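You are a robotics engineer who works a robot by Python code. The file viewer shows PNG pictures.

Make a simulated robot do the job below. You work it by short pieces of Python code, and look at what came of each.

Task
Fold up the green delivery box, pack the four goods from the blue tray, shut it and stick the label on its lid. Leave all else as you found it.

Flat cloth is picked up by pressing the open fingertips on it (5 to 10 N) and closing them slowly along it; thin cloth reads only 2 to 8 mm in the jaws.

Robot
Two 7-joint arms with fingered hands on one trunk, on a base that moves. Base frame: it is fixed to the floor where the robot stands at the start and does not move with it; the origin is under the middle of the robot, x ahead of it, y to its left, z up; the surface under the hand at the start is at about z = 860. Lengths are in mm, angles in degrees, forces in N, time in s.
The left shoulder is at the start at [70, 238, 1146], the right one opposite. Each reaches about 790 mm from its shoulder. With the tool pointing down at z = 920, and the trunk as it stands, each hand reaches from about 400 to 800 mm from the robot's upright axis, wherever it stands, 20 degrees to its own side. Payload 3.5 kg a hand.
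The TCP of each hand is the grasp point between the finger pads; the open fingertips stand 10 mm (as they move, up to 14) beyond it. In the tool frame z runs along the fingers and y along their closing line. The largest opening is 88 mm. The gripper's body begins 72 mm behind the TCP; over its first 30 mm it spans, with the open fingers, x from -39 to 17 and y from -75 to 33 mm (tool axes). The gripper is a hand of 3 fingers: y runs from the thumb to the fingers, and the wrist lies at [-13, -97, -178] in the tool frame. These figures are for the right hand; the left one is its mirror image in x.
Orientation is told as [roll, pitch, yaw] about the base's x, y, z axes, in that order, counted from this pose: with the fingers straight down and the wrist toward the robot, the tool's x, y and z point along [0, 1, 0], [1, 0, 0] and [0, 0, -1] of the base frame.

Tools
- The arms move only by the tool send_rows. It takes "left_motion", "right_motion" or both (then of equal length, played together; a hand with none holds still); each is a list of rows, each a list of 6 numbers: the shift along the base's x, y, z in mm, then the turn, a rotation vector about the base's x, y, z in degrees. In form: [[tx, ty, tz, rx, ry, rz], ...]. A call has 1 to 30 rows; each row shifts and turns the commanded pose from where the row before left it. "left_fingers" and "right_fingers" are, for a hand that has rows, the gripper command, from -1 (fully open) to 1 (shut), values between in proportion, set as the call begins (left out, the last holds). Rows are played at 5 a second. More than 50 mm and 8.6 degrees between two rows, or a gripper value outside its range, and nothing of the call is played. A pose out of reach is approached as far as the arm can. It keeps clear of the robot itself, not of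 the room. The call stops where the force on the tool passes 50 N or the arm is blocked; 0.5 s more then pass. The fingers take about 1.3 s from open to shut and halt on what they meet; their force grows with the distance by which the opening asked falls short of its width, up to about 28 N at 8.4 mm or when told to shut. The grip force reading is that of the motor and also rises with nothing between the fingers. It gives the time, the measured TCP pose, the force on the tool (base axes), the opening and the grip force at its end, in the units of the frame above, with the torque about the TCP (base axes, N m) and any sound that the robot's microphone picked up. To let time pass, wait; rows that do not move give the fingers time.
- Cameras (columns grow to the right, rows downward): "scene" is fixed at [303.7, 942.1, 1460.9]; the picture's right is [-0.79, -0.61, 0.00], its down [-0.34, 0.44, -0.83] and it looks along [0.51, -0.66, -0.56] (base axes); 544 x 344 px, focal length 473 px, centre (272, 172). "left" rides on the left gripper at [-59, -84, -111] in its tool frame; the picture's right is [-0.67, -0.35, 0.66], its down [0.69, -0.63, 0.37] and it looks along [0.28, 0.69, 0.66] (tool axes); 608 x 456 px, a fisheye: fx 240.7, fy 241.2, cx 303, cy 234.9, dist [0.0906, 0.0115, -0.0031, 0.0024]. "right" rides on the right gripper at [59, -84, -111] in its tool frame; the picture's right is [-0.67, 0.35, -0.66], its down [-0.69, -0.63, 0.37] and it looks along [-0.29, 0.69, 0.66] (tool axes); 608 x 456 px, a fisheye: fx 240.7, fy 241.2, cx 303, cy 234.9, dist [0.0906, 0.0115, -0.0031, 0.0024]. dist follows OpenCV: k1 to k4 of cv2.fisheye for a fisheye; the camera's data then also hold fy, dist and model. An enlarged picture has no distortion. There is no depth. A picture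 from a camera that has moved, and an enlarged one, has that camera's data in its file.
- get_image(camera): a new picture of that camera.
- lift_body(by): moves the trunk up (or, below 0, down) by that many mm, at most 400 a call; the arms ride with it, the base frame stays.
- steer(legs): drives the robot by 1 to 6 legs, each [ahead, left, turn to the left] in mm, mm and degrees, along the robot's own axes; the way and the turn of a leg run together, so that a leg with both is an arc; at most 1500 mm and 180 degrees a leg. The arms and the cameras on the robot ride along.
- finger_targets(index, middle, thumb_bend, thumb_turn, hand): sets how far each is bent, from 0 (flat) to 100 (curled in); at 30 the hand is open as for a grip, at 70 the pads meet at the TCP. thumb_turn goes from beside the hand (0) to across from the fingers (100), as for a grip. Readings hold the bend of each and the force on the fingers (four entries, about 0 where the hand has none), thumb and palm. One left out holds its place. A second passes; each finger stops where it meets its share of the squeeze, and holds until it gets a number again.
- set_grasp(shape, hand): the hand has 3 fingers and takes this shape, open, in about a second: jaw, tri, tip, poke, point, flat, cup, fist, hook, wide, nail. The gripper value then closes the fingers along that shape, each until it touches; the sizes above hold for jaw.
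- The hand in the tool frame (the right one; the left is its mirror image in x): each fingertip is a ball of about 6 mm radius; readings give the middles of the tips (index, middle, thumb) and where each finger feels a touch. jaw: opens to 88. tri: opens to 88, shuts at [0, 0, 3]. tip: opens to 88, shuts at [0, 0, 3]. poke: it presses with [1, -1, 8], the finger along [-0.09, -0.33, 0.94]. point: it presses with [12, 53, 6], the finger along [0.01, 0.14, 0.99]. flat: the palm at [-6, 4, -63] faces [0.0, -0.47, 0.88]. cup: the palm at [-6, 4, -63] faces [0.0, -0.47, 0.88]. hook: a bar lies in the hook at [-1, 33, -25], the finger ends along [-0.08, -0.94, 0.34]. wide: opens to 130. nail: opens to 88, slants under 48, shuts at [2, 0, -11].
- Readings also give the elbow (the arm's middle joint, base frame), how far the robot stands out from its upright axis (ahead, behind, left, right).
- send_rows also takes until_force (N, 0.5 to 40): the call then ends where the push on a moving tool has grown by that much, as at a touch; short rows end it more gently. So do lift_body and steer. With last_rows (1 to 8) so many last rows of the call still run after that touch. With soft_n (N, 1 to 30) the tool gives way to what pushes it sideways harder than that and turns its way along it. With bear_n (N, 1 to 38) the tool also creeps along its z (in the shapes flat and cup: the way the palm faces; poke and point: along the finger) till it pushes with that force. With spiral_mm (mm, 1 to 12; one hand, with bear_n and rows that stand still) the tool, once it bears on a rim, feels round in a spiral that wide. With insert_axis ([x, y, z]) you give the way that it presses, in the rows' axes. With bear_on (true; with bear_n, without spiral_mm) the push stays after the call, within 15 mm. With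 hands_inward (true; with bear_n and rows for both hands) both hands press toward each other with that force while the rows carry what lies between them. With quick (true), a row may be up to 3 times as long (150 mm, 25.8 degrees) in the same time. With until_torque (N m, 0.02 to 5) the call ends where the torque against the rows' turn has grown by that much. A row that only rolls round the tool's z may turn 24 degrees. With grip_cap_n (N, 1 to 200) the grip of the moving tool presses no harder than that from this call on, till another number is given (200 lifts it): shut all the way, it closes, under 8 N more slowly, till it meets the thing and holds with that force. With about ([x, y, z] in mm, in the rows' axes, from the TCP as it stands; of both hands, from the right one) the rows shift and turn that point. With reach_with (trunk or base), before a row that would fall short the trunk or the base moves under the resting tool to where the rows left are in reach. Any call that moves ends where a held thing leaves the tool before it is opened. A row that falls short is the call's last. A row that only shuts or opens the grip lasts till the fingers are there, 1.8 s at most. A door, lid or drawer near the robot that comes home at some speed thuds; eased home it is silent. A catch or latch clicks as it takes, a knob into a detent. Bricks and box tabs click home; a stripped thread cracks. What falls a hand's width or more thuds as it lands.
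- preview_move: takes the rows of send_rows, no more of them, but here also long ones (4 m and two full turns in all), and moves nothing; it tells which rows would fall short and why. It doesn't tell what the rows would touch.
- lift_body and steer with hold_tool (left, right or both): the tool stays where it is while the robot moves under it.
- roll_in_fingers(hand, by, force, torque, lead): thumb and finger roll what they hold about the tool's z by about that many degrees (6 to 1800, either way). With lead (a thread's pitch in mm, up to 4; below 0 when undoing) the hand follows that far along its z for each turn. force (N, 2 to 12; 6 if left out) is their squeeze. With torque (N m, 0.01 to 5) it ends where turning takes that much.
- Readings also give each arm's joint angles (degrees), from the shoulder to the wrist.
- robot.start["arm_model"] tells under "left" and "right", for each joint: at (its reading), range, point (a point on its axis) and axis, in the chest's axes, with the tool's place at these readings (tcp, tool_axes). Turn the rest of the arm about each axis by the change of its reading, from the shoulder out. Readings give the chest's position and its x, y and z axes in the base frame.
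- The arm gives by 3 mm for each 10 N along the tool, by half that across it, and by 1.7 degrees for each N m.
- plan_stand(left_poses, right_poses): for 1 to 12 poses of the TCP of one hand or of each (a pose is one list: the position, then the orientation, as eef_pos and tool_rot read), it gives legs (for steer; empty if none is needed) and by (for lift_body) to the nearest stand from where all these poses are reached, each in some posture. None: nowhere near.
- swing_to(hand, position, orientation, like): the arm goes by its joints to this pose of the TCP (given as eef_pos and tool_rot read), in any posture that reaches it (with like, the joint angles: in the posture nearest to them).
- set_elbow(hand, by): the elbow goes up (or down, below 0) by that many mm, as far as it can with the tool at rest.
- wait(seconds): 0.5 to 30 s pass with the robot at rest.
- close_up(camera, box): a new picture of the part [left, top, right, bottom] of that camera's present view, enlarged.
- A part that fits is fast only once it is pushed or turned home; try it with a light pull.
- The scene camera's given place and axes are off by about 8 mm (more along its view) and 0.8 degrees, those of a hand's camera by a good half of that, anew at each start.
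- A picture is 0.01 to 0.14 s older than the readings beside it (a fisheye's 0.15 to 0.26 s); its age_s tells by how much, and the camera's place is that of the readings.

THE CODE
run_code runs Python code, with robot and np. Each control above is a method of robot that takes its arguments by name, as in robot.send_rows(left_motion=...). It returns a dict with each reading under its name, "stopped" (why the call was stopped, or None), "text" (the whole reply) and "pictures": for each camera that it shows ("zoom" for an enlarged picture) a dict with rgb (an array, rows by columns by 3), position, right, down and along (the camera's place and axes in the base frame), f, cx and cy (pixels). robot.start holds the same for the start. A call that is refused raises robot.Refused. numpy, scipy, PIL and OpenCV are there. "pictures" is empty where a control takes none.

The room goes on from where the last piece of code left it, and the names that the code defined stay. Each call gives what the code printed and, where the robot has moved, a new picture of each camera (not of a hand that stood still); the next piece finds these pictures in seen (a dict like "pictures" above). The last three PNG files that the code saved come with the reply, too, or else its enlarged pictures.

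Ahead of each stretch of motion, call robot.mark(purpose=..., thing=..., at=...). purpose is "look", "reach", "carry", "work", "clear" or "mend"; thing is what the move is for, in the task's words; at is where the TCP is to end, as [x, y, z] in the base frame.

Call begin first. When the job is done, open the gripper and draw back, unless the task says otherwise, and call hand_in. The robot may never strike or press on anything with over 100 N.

Request:
begin()

```text
The code runs in /workdir/runs/start0.
clock: 0.0
left_eef_pos: [519.9, 177.7, 1011.3]
left_tool_rot: [0.1, 0.2, 0.0]
left_ft_force: [-0.1, -0.5, -0.1]
left_torque: [0.0, -0.01, -0.01]
left_gripper_width: 87.5
left_gripper_force: 0.1
left_shape: jaw
left_bend: [30.0, 30.0, 30.0, 97.0]
left_finger forces: [0.1, 0.0, 0.0, 0.0, 0.0, 0.0]
left_fingertips: [[-5.1, 48.5, 1.9], [9.1, 49.7, 2.8], [0.4, -49.7, 1.1]]
left_joint angles: [54.4, -11.8, 17.5, 117.1, 52.4, -162.9, 61.1]
left_elbow: [278.2, 144.2, 944.7]
right_eef_pos: [496.4, -203.5, 1046.1]
right_tool_rot: [0.1, 0.2, 0.0]
right_ft_force: [-0.9, 0.3, 0.8]
right_torque: [-0.02, 0.01, -0.02]
right_gripper_width: 87.6
right_gripper_force: 0.1
right_shape: jaw
right_bend: [30.0, 30.0, 30.0, 97.0]
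right_finger forces: [0.0, 0.1, 0.0, 0.0, 0.1, 0.1]
right_fingertips: [[4.8, 48.7, 2.2], [-9.2, 50.2, 2.0], [-0.1, -49.6, 1.7]]
right_joint angles: [93.5, 78.1, -70.3, 123.6, -137.2, 89.4, -134.7]
right_elbow: [255.0, -465.6, 1227.6]
trunk travel left (down, up): [-222.0, 232.0]
robot x, y, heading: [0.2, -2.4, 0.1]
stands out: [584.0, 230.0, 315.0, 534.0]
chest position: [18.1, -1.2, 1145.2]
chest axes: [[0.9892, 0.0001, -0.1464], [0.0, 1.0, 0.0009], [0.1464, -0.0009, 0.9892]]
at 0 s; pictures: scene, right, left
```

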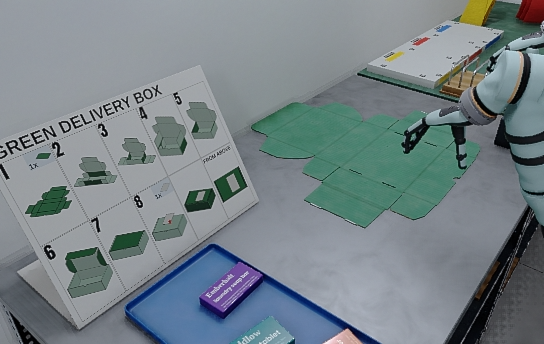

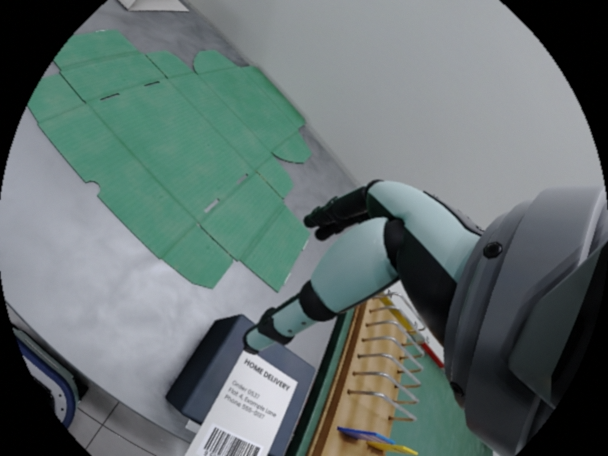

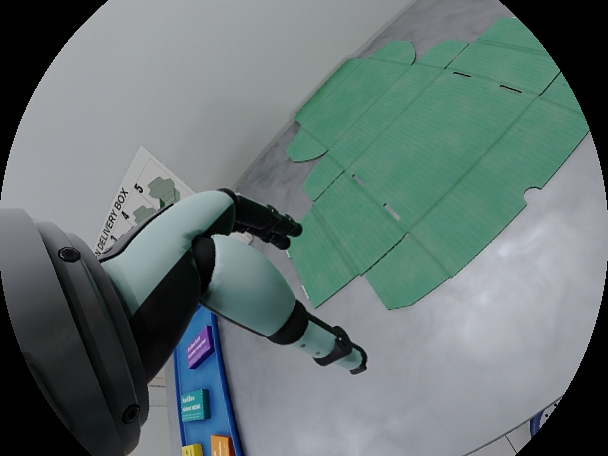

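```python
import pickle, json
from PIL import Image
print(robot.start.keys())
for k,v in robot.start['pictures'].items():
    print(k,{kk:(vv if kk!='rgb' else vv.shape) for kk,vv in v.items()})
print(json.dumps(robot.start['arm_model'],default=str))
r=robot.close_up(camera='scene',box=[0,60,140,200])
Image.fromarray(r['pictures']['zoom']['rgb']).save('a.png')
r=robot.close_up(camera='scene',box=[110,60,260,210])
Image.fromarray(r['pictures']['zoom']['rgb']).save('b.png')
r=robot.close_up(camera='scene',box=[30,170,260,330])
Image.fromarray(r['pictures']['zoom']['rgb']).save('c.png')
print({kk:(vv if kk!='rgb' else vv.shape) for kk,vv in r['pictures']['zoom'].items()})
```

```text
dict_keys(['stopped', 'text', 'clock', 'left_eef_pos', 'left_tool_rot', 'left_ft_force', 'left_torque', 'left_gripper_width', 'left_gripper_force', 'left_shape', 'left_bend', 'left_finger forces', 'left_fingertips', 'left_joint angles', 'left_elbow', 'right_eef_pos', 'right_tool_rot', 'right_ft_force', 'right_torque', 'right_gripper_width', 'right_gripper_force', 'right_shape', 'right_bend', 'right_finger forces', 'right_fingertips', 'right_joint angles', 'right_elbow', 'trunk travel left (down, up)', 'robot x, y, heading', 'stands out', 'chest position', 'chest axes', 'pictures', 'arm_model'])
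scene {'position': array([ 303.7,  942.1, 1460.9]), 'right': array([-0.7943, -0.6075,  0.    ]), 'down': array([-0.3374,  0.4412, -0.8316]), 'along': array([ 0.5052, -0.6605, -0.5554]), 'f': 472.6, 'cx': 272.0, 'cy': 172.0, 'age_s': 0.032, 'rgb': (344, 544, 3)}
right {'position': array([ 413.3, -144.2, 1156.5]), 'right': array([ 0.3485, -0.6712,  0.6543]), 'down': array([-0.6304, -0.6844, -0.3663]), 'along': array([ 0.6937, -0.2848, -0.6615]), 'f': 240.7, 'cx': 303.0, 'cy': 234.9, 'fy': 241.2, 'dist': array([ 0.0906,  0.0115, -0.0031,  0.0024]), 'model': 'fisheye', 'age_s': 0.16, 'rgb': (456, 608, 3)}
left {'position': array([ 435.4,  119.1, 1122.2]), 'right': array([-0.349 , -0.669 , -0.6562]), 'down': array([-0.6283,  0.6866, -0.3659]), 'along': array([ 0.6954,  0.2845, -0.6599]), 'f': 240.7, 'cx': 303.0, 'cy': 234.9, 'fy': 241.2, 'dist': array([ 0.0906,  0.0115, -0.0031,  0.0024]), 'model': 'fisheye', 'age_s': 0.207, 'rgb': (456, 608, 3)}
{"left": {"at": [54.39, -11.83, 17.53, 117.1, 52.38, -162.85, 61.15], "range": [[-66.0, 170.0], [-23.0, 147.0], [-147.0, 147.0], [2.0, 144.0], [-164.0, 164.0], [-164.0, 164.0], [-172.0, 172.0]], "point": [[36.2, 174.1, 0.6], [52.3, 239.0, 8.6], [116.7, 210.7, -48.1], [286.4, 145.9, -158.9], [338.6, 155.5, -79.0], [391.7, 191.6, 104.5], [430.9, 191.6, 65.9]], "axis": [[0.0008, -0.9556, -0.2947], [0.5797, -0.2396, 0.7788], [-0.7129, 0.3137, 0.6272], [-0.2016, -0.9483, 0.2451], [-0.2732, -0.1858, -0.9438], [-0.8884, -0.4178, -0.1905], [-0.7137, 0.0008, 0.7005]], "slides": [false, false, false, false, false, false, false], "tcp": [513.9, 178.8, -57.0], "tool_axes": [[0.0003, 1.0, -0.0009], [0.9889, -0.0002, 0.1484], [0.1484, -0.0009, -0.9889]]}, "right": {"at": [93.49, 78.08, -70.33, 123.61, -137.2, 89.39, -134.74], "range": [[-66.0, 170.0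], [-23.0, 147.0], [-147.0, 147.0], [2.0, 144.0], [-164.0, 164.0], [-164.0, 164.0], [-172.0, 172.0]], "point": [[36.1, -172.0, 1.0], [55.9, -233.1, 21.3], [99.7, -307.7, 47.3], [224.9, -465.8, 115.0], [285.8, -393.0, 129.0], [363.2, -214.8, 136.1], [402.4, -214.9, 97.5]], "axis": [[-0.0011, -0.9551, 0.2964], [0.0639, -0.2958, -0.9531], [0.4845, -0.8258, 0.2888], [-0.3537, 0.117, 0.928], [0.3982, 0.9166, 0.0362], [-0.074, 0.609, -0.7897], [0.7135, -0.0006, -0.7007]], "slides": [false, false, false, false, false, false, false], "tcp": [485.3, -202.3, -25.4], "tool_axes": [[0.0003, 1.0, -0.0006], [0.989, -0.0002, 0.1481], [0.1481, -0.0006, -0.989]]}}
{'position': array([ 303.7,  942.1, 1460.9]), 'right': array([-0.7943, -0.6075,  0.    ]), 'down': array([-0.3374,  0.4412, -0.8316]), 'along': array([ 0.5052, -0.6605, -0.5554]), 'f': 1016.0, 'cx': 545.0, 'cy': 4.3, 'age_s': 0.032, 'rgb': (344, 544, 3)}
at 0 s; pictures: a.png, b.png, c.png
```

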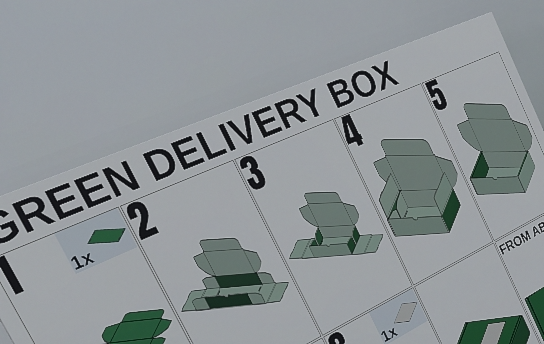

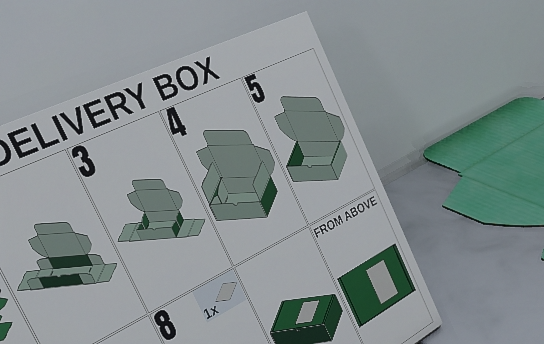

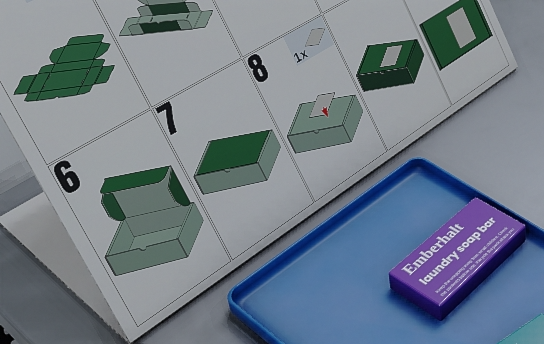

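```python
def cu(cam,box,name=None,scale=1):
    r=robot.close_up(camera=cam,box=box)
    p=r['pictures']['zoom']
    if name:
        im=Image.fromarray(p['rgb']); 
        if scale!=1: im=im.resize((int(im.width*scale),int(im.height*scale)),Image.LANCZOS)
        im.save(name)
    return p
def grid(ims,n,name,scale=1):
    h=max(i.shape[0] for i in ims);w=max(i.shape[1] for i in ims)
    rows=(len(ims)+n-1)//n
    G=np.zeros((h*rows,w*n,3),np.uint8)
    for k,i in enumerate(ims):
        G[(k//n)*h:(k//n)*h+i.shape[0],(k%n)*w:(k%n)*w+i.shape[1]]=i
    im=Image.fromarray(G)
    if scale!=1: im=im.resize((int(im.width*scale),int(im.height*scale)),Image.LANCZOS)
    im.save(name)
def c(x,y,w=88):
    h=w*344/544
    return cu('scene',[x-w/2,y-h/2,x+w/2,y+h/2])['rgb']
grid([c(50,202),c(95,172),c(137,150),c(170,136)],2,'a.png',1.3)
grid([c(202,120),c(88,272),c(130,246),c(168,226)],2,'b.png',1.3)
grid([c(200,200),c(230,182)],2,'c.png',1.3)
```

```text
at 0 s; pictures: a.png, b.png, c.png
```

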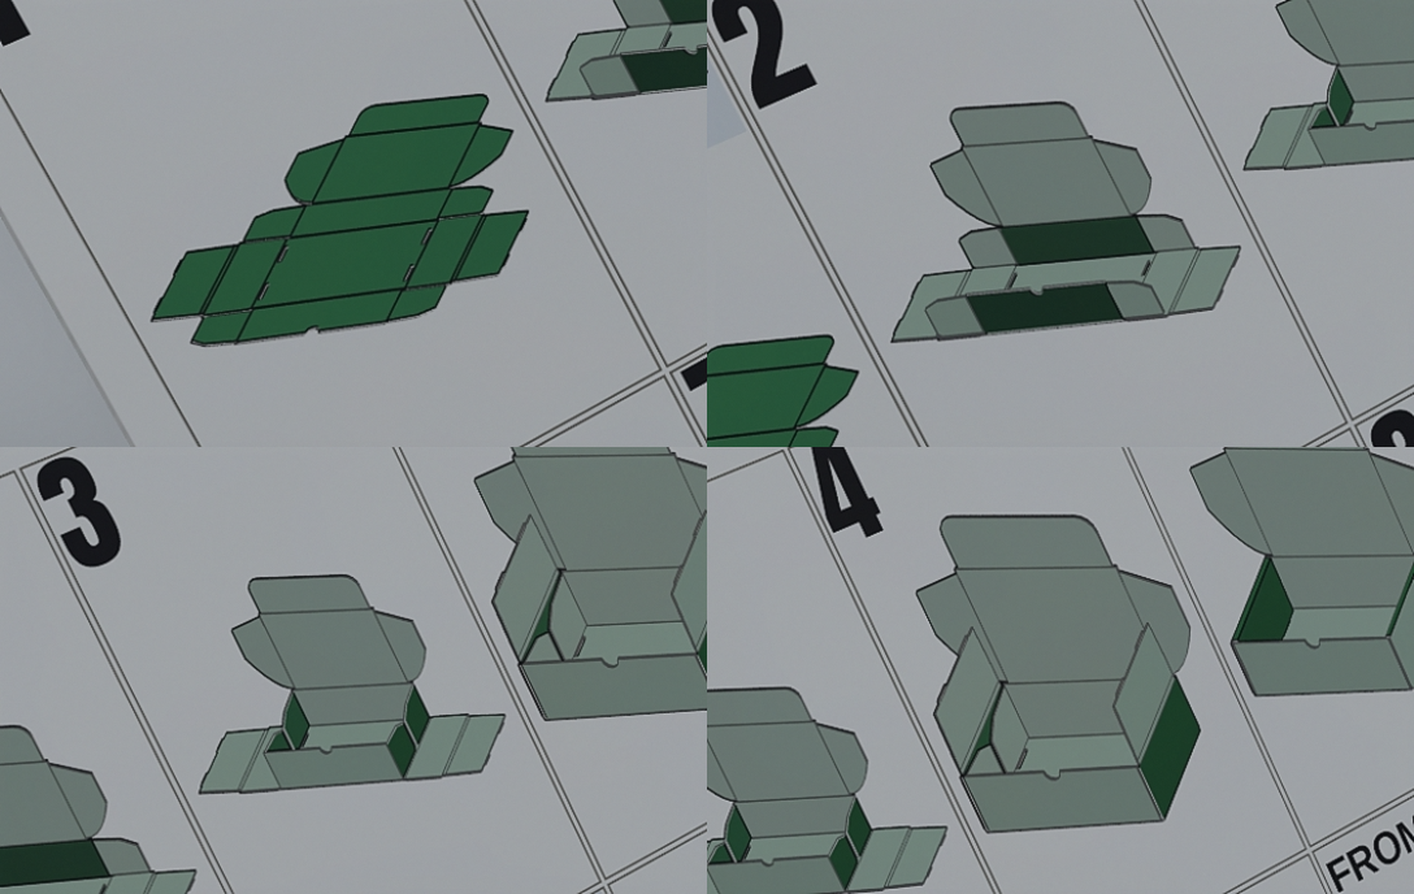

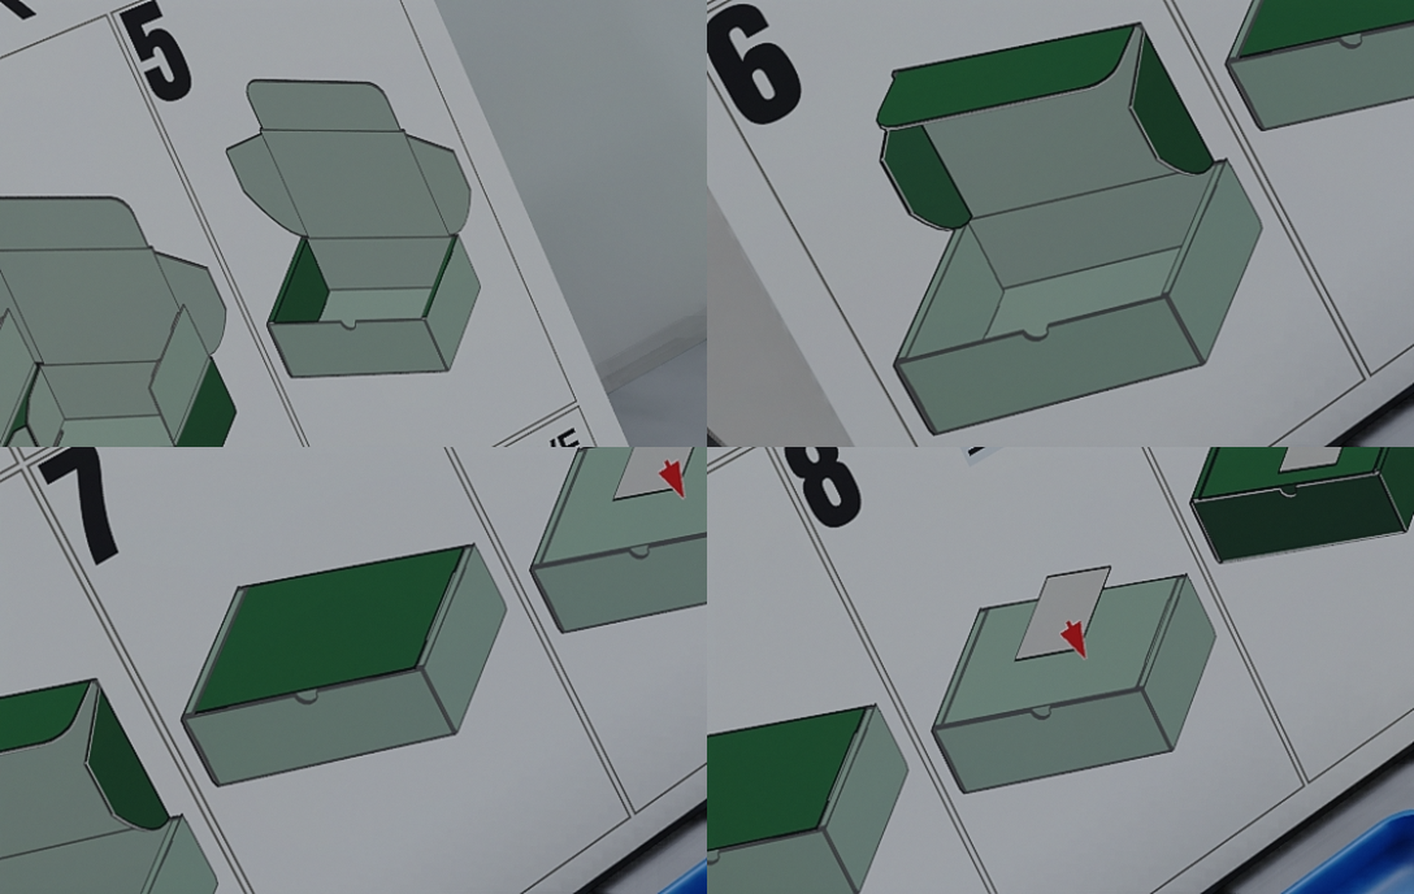

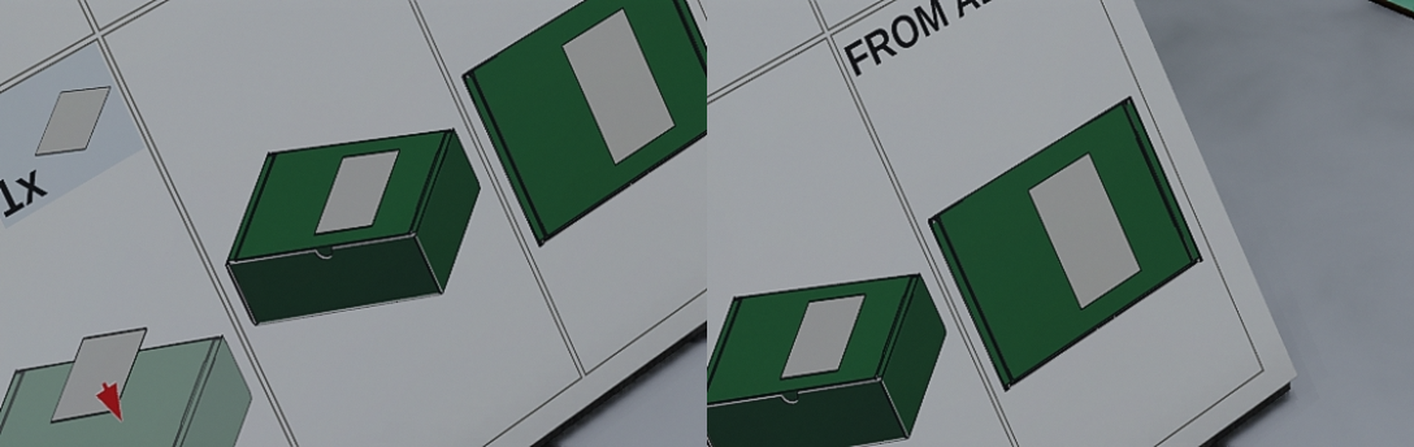

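```python
import cv2
from scipy.spatial.transform import Rotation as Rot
def proj(p,P):
    P=np.asarray(P,float); d=P-np.asarray(p['position'])
    x=d@np.asarray(p['right']);y=d@np.asarray(p['down']);z=d@np.asarray(p['along'])
    if p.get('model')=='fisheye':
        r=np.hypot(x,y)+1e-9; th=np.arctan2(r,z); k=p['dist']
        td=th*(1+k[0]*th**2+k[1]*th**4+k[2]*th**6+k[3]*th**8)
        return np.stack([p['f']*td*x/r+p['cx'],p['fy']*td*y/r+p['cy']],-1)
    z=np.where(z>1e-6,z,1e-6)
    return np.stack([p['f']*x/z+p['cx'],p['f']*y/z+p['cy']],-1)
def ray(p,u,v):
    if p.get('model')=='fisheye':
        a=(u-p['cx'])/p['f'];b=(v-p['cy'])/p['fy'];td=np.hypot(a,b)+1e-12;th=td;k=p['dist']
        for _ in range(30):
            f=th*(1+k[0]*th**2+k[1]*th**4+k[2]*th**6+k[3]*th**8)-td
            df=1+3*k[0]*th**2+5*k[1]*th**4+7*k[2]*th**6+9*k[3]*th**8
            th-=f/df
        d=np.array([np.sin(th)*a/td,np.sin(th)*b/td,np.cos(th)])
    else:
        d=np.array([(u-p['cx'])/p['f'],(v-p['cy'])/p['f'],1.])
    w=d[0]*np.asarray(p['right'])+d[1]*np.asarray(p['down'])+d[2]*np.asarray(p['along'])
    return w/np.linalg.norm(w)
def onz(p,u,v,z):
    w=ray(p,u,v);o=np.asarray(p['position']);return o+w*(z-o[2])/w[2]
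def tri(obs):
    A=np.zeros((3,3));b=np.zeros(3)
    for p,u,v in obs:
        w=ray(p,u,v);M=np.eye(3)-np.outer(w,w);A+=M;b+=M@np.asarray(p['position'])
    X=np.linalg.solve(A,b)
    return X,[float(np.linalg.norm(np.cross(X-np.asarray(p['position']),ray(p,u,v)))) for p,u,v in obs]
def top(p,x0,x1,y0,y1,z,s=1.5,step=50,gridl=True):
    # image: up = +x, left = +y
    H=int((x1-x0)*s);W=int((y1-y0)*s)
    X=x1-(np.arange(H)+.5)/s;Y=y1-(np.arange(W)+.5)/s
    XX,YY=np.meshgrid(X,Y,indexing='ij')
    uv=proj(p,np.stack([XX,YY,np.full_like(XX,z)],-1)).astype(np.float32)
    im=cv2.remap(np.ascontiguousarray(p['rgb']),uv[...,0],uv[...,1],cv2.INTER_CUBIC)
    if gridl:
        for x in range(int(np.ceil(x0/step))*step,int(x1)+1,step):
            r=int((x1-x)*s); 
            for cc in range(0,W,8): 
                if 0<=r<H: im[r,cc]=(255,255,0)
            cv2.putText(im,str(x),(2,r-2),cv2.FONT_HERSHEY_SIMPLEX,.4,(255,0,0),1)
        for y in range(int(np.ceil(y0/step))*step,int(y1)+1,step):
            cc=int((y1-y)*s)
            if 0<=cc<W: im[::8,cc]=(255,255,0)
            cv2.putText(im,str(y),(cc+2,H-4),cv2.FONT_HERSHEY_SIMPLEX,.4,(255,0,0),1)
    return im
def sv(im,name): Image.fromarray(im).save(name)
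S0=robot.start['pictures']
for n,k in zip('abc',['scene','left','right']):
    sv(top(S0[k],300,1100,-500,700 if k!='right' else 400,862,1.1),n+'.png')
```

```text
at 0 s; pictures: a.png, b.png, c.png
```

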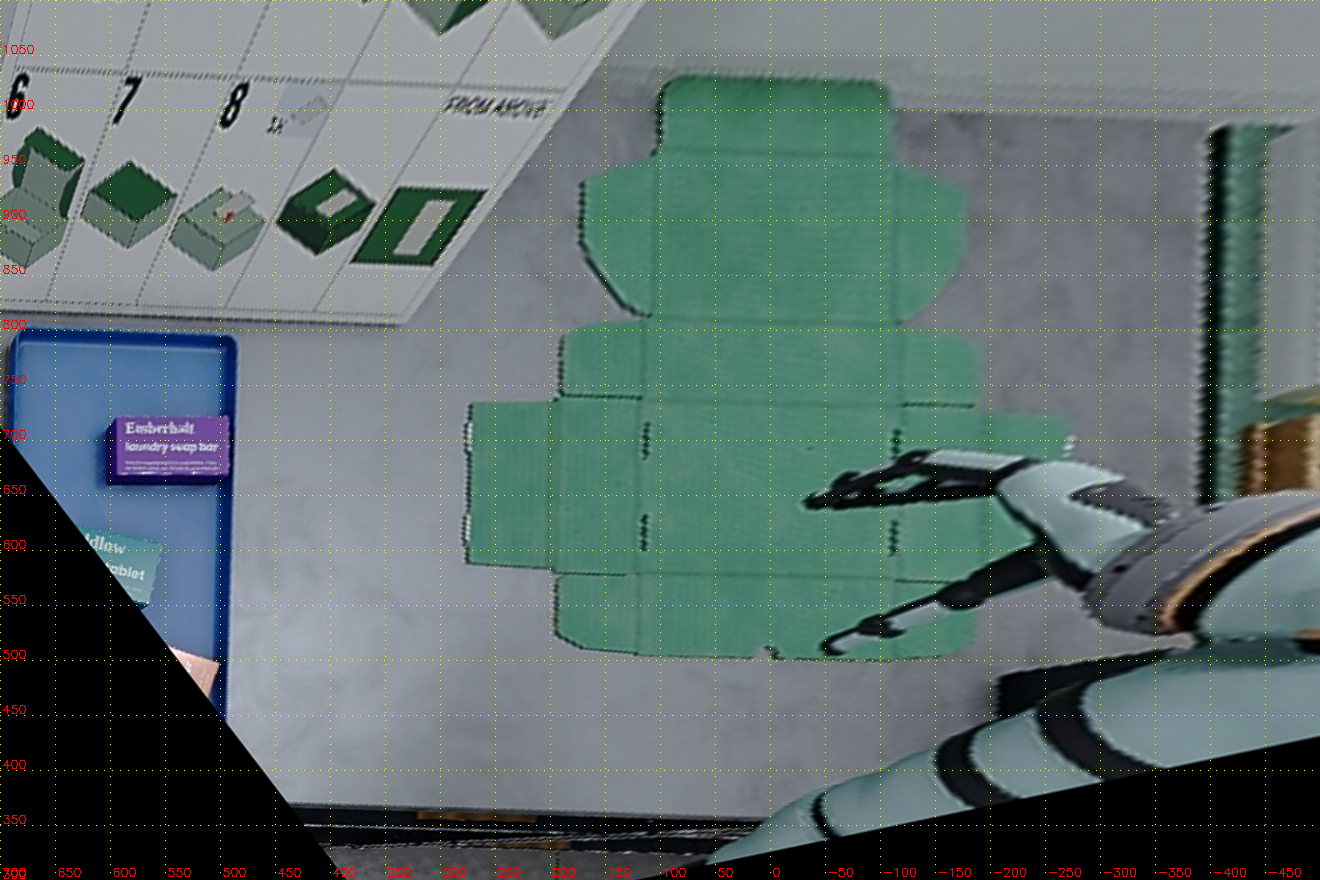

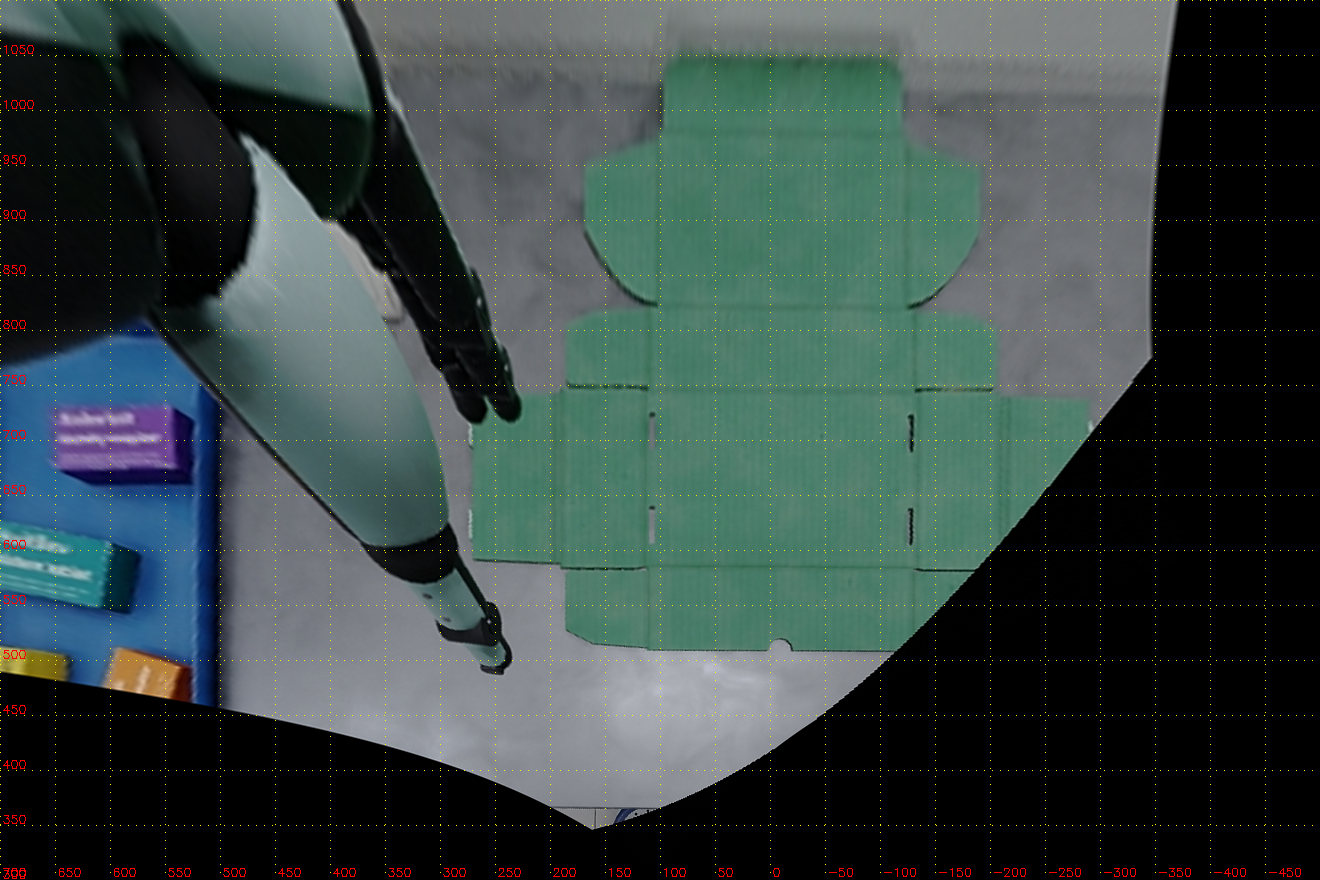

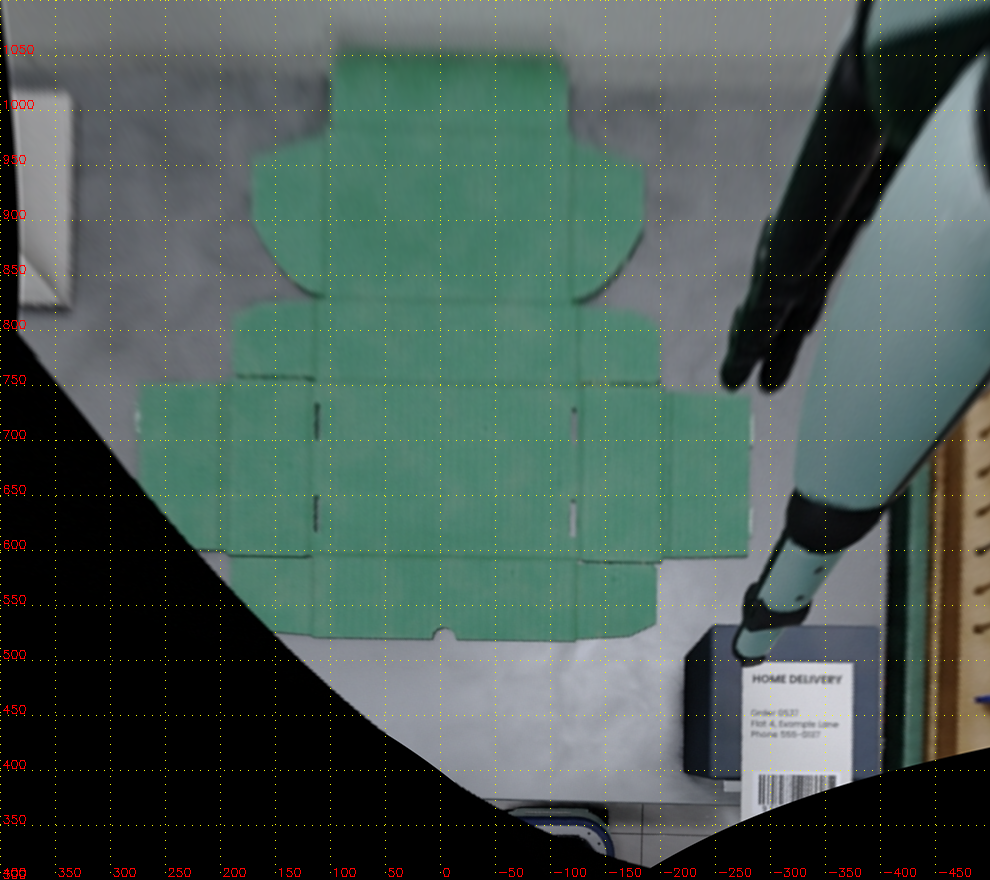

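```python
grid([cu('scene',[240,90,400,191])['rgb'],cu('scene',[290,145,450,246])['rgb'],cu('scene',[380,95,520,184])['rgb'],cu('scene',[240,95,330,152])['rgb']],2,'a.png',1.4)
grid([cu('right',[150,290,370,455])['rgb'],cu('right',[150,140,370,305])['rgb'],cu('right',[20,20,240,185])['rgb'],cu('right',[170,40,330,170])['rgb']],2,'b.png',1.2)
grid([cu('left',[130,310,320,452])['rgb'],cu('left',[260,170,460,320])['rgb'],cu('left',[270,20,470,170])['rgb'],cu('left',[420,10,608,160])['rgb']],2,'c.png',1.2)
```

```text
at 0 s; pictures: a.png, b.png, c.png
```

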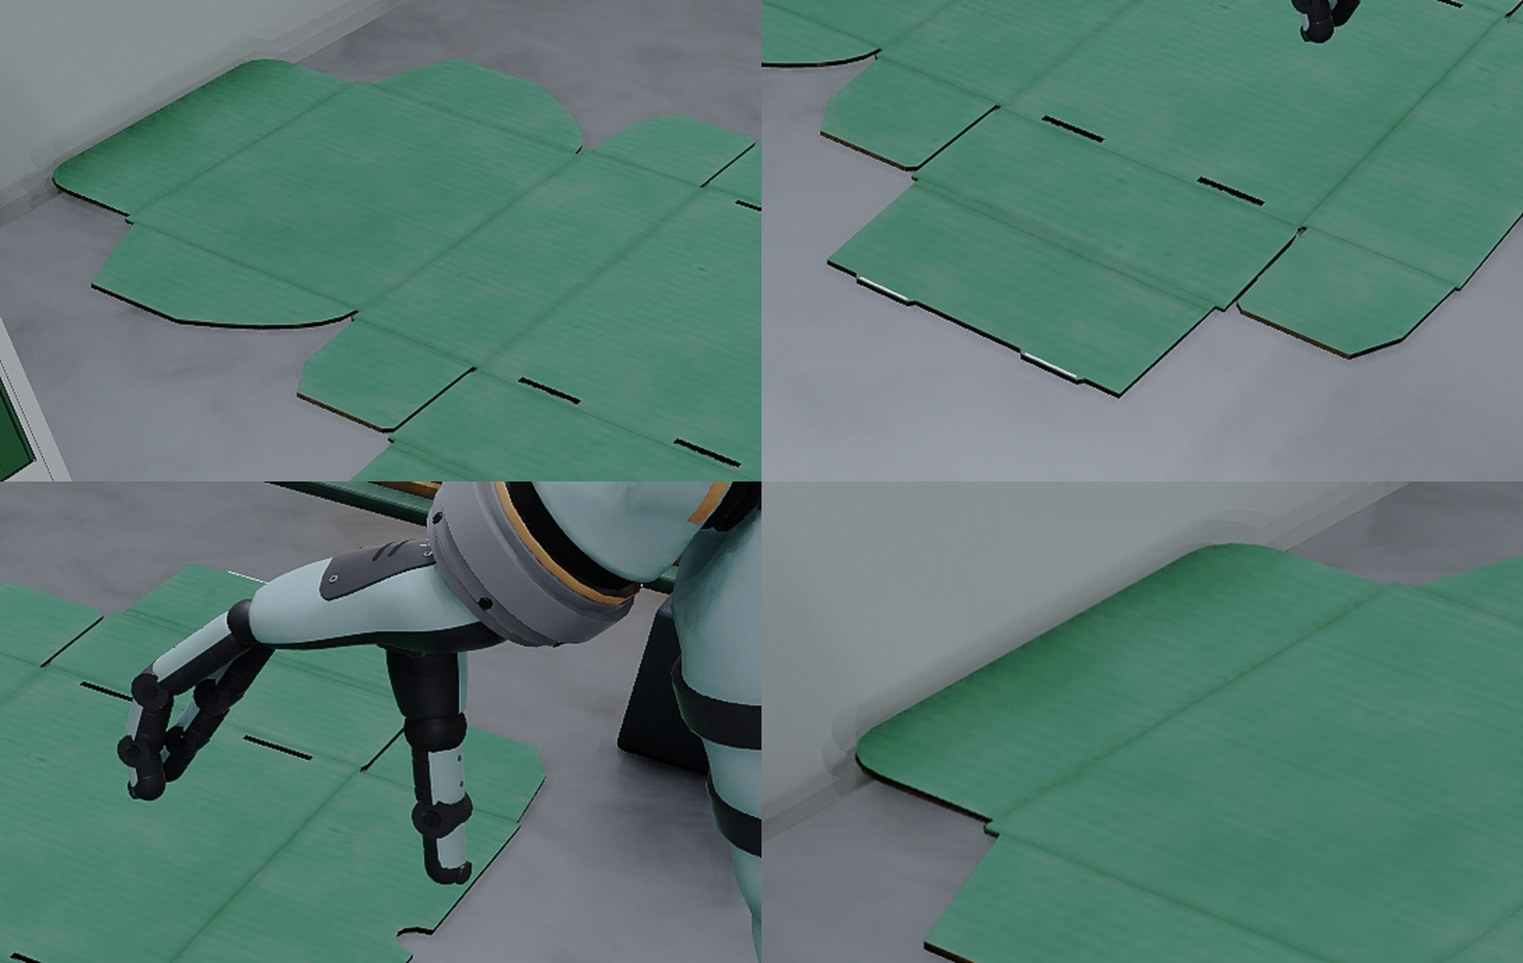

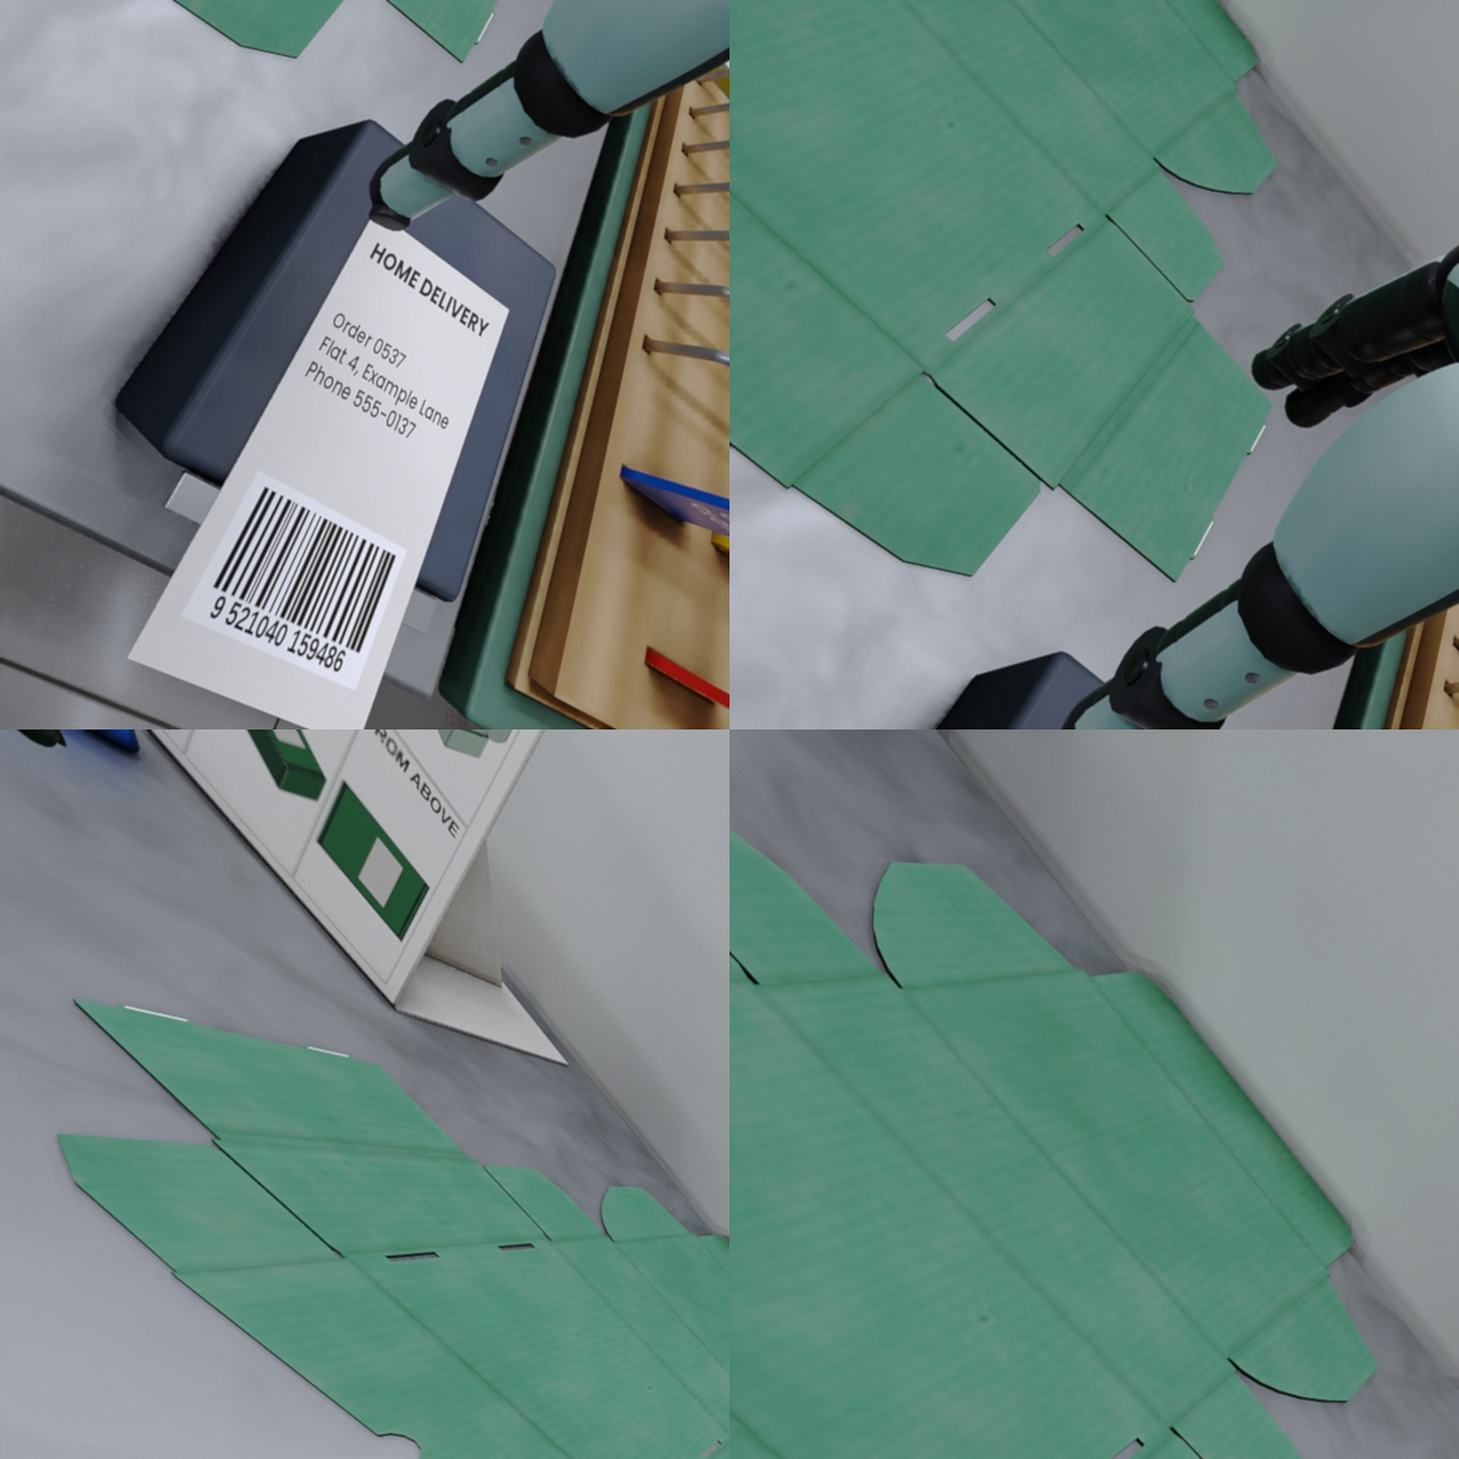

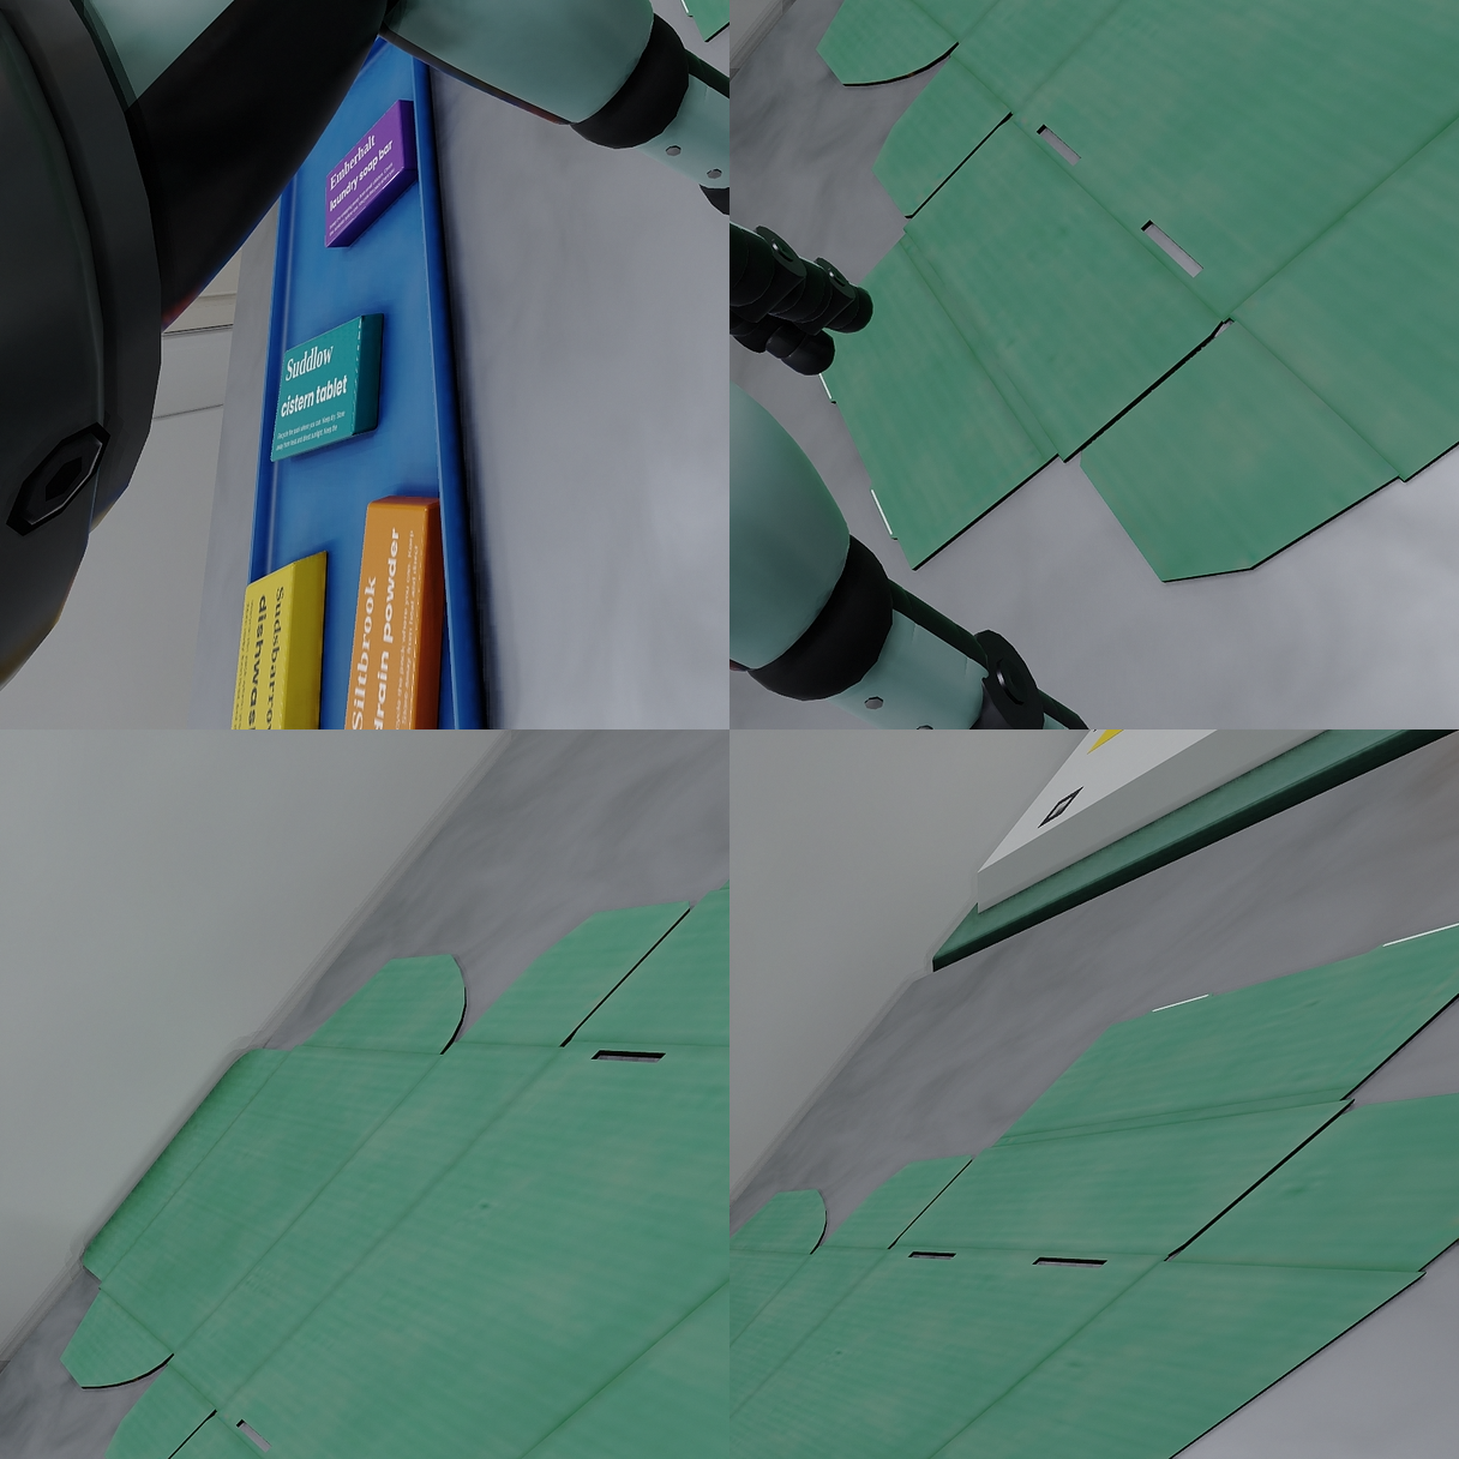

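```python
def tiles(cam,pts,size=110):
    base=robot.get_image(camera=cam)['pictures'][cam]
    uv=proj(base,np.array(pts)); H,W=base['rgb'].shape[:2]
    u0,v0=np.maximum(uv.min(0),0);u1,v1=np.minimum(uv.max(0),[W,H])
    sw=size; sh=size*(344/544 if cam=='scene' else 1)
    out=[]
    for u in np.arange(u0,u1+sw*.4,sw*.75):
        for v in np.arange(v0,v1+sh*.4,sh*.75):
            l=min(max(u-sw/2,0),W-sw);t=min(max(v-sh/2,0),H-sh)
            if np.min(np.hypot(uv[:,0]-l-sw/2,uv[:,1]-t-sh/2))>sw*.7: continue
            try: out.append(cu(cam,[float(l),float(t),float(l+sw),float(t+sh)]))
            except Exception as e: print('x',e)
    return base,out
def ortho(base,tl,x0,x1,y0,y1,z,s=2,step=50):
    H=int((x1-x0)*s);W=int((y1-y0)*s)
    X=x1-(np.arange(H)+.5)/s;Y=y1-(np.arange(W)+.5)/s
    XX,YY=np.meshgrid(X,Y,indexing='ij');P=np.stack([XX,YY,np.full_like(XX,z)],-1)
    im=top(base,x0,x1,y0,y1,z,s,gridl=False);best=np.full((H,W),1e9)
    for p in tl:
        uv=proj(p,P).astype(np.float32);h,w=p['rgb'].shape[:2]
        d=np.maximum(abs(uv[...,0]-w/2)/(w/2),abs(uv[...,1]-h/2)/(h/2))
        m=(d<.98)&(d<best)
        if m.any():
            r=cv2.remap(np.ascontiguousarray(p['rgb']),uv[...,0],uv[...,1],cv2.INTER_LINEAR);im[m]=r[m];best[m]=d[m]
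    if step:
        for x in range(int(np.ceil(x0/step))*step,int(x1)+1,step):
            r=int((x1-x)*s)
            if 0<=r<H: im[r,::8]=(255,255,0)
            cv2.putText(im,str(x),(2,r-2),cv2.FONT_HERSHEY_SIMPLEX,.4,(255,0,0),1)
        for y in range(int(np.ceil(y0/step))*step,int(y1)+1,step):
            cc=int((y1-y)*s)
            if 0<=cc<W: im[::8,cc]=(255,255,0)
            cv2.putText(im,str(y),(cc+2,H-4),cv2.FONT_HERSHEY_SIMPLEX,.4,(255,0,0),1)
    return im
pts=[[x,y,862] for x in range(490,1071,40) for y in range(-300,301,40)]
T0={}
for n,k in zip('abc',['scene','left','right']):
    T0[k]=tiles(k,pts,100 if k=='scene' else 130)
    print(k,len(T0[k][1]))
    sv(ortho(*T0[k],480,1080,-310,310,862,2,step=0),n+'.png')
```

```text
scene 22
left 23
right 20
at 0 s; pictures: a.png, b.png, c.png
```

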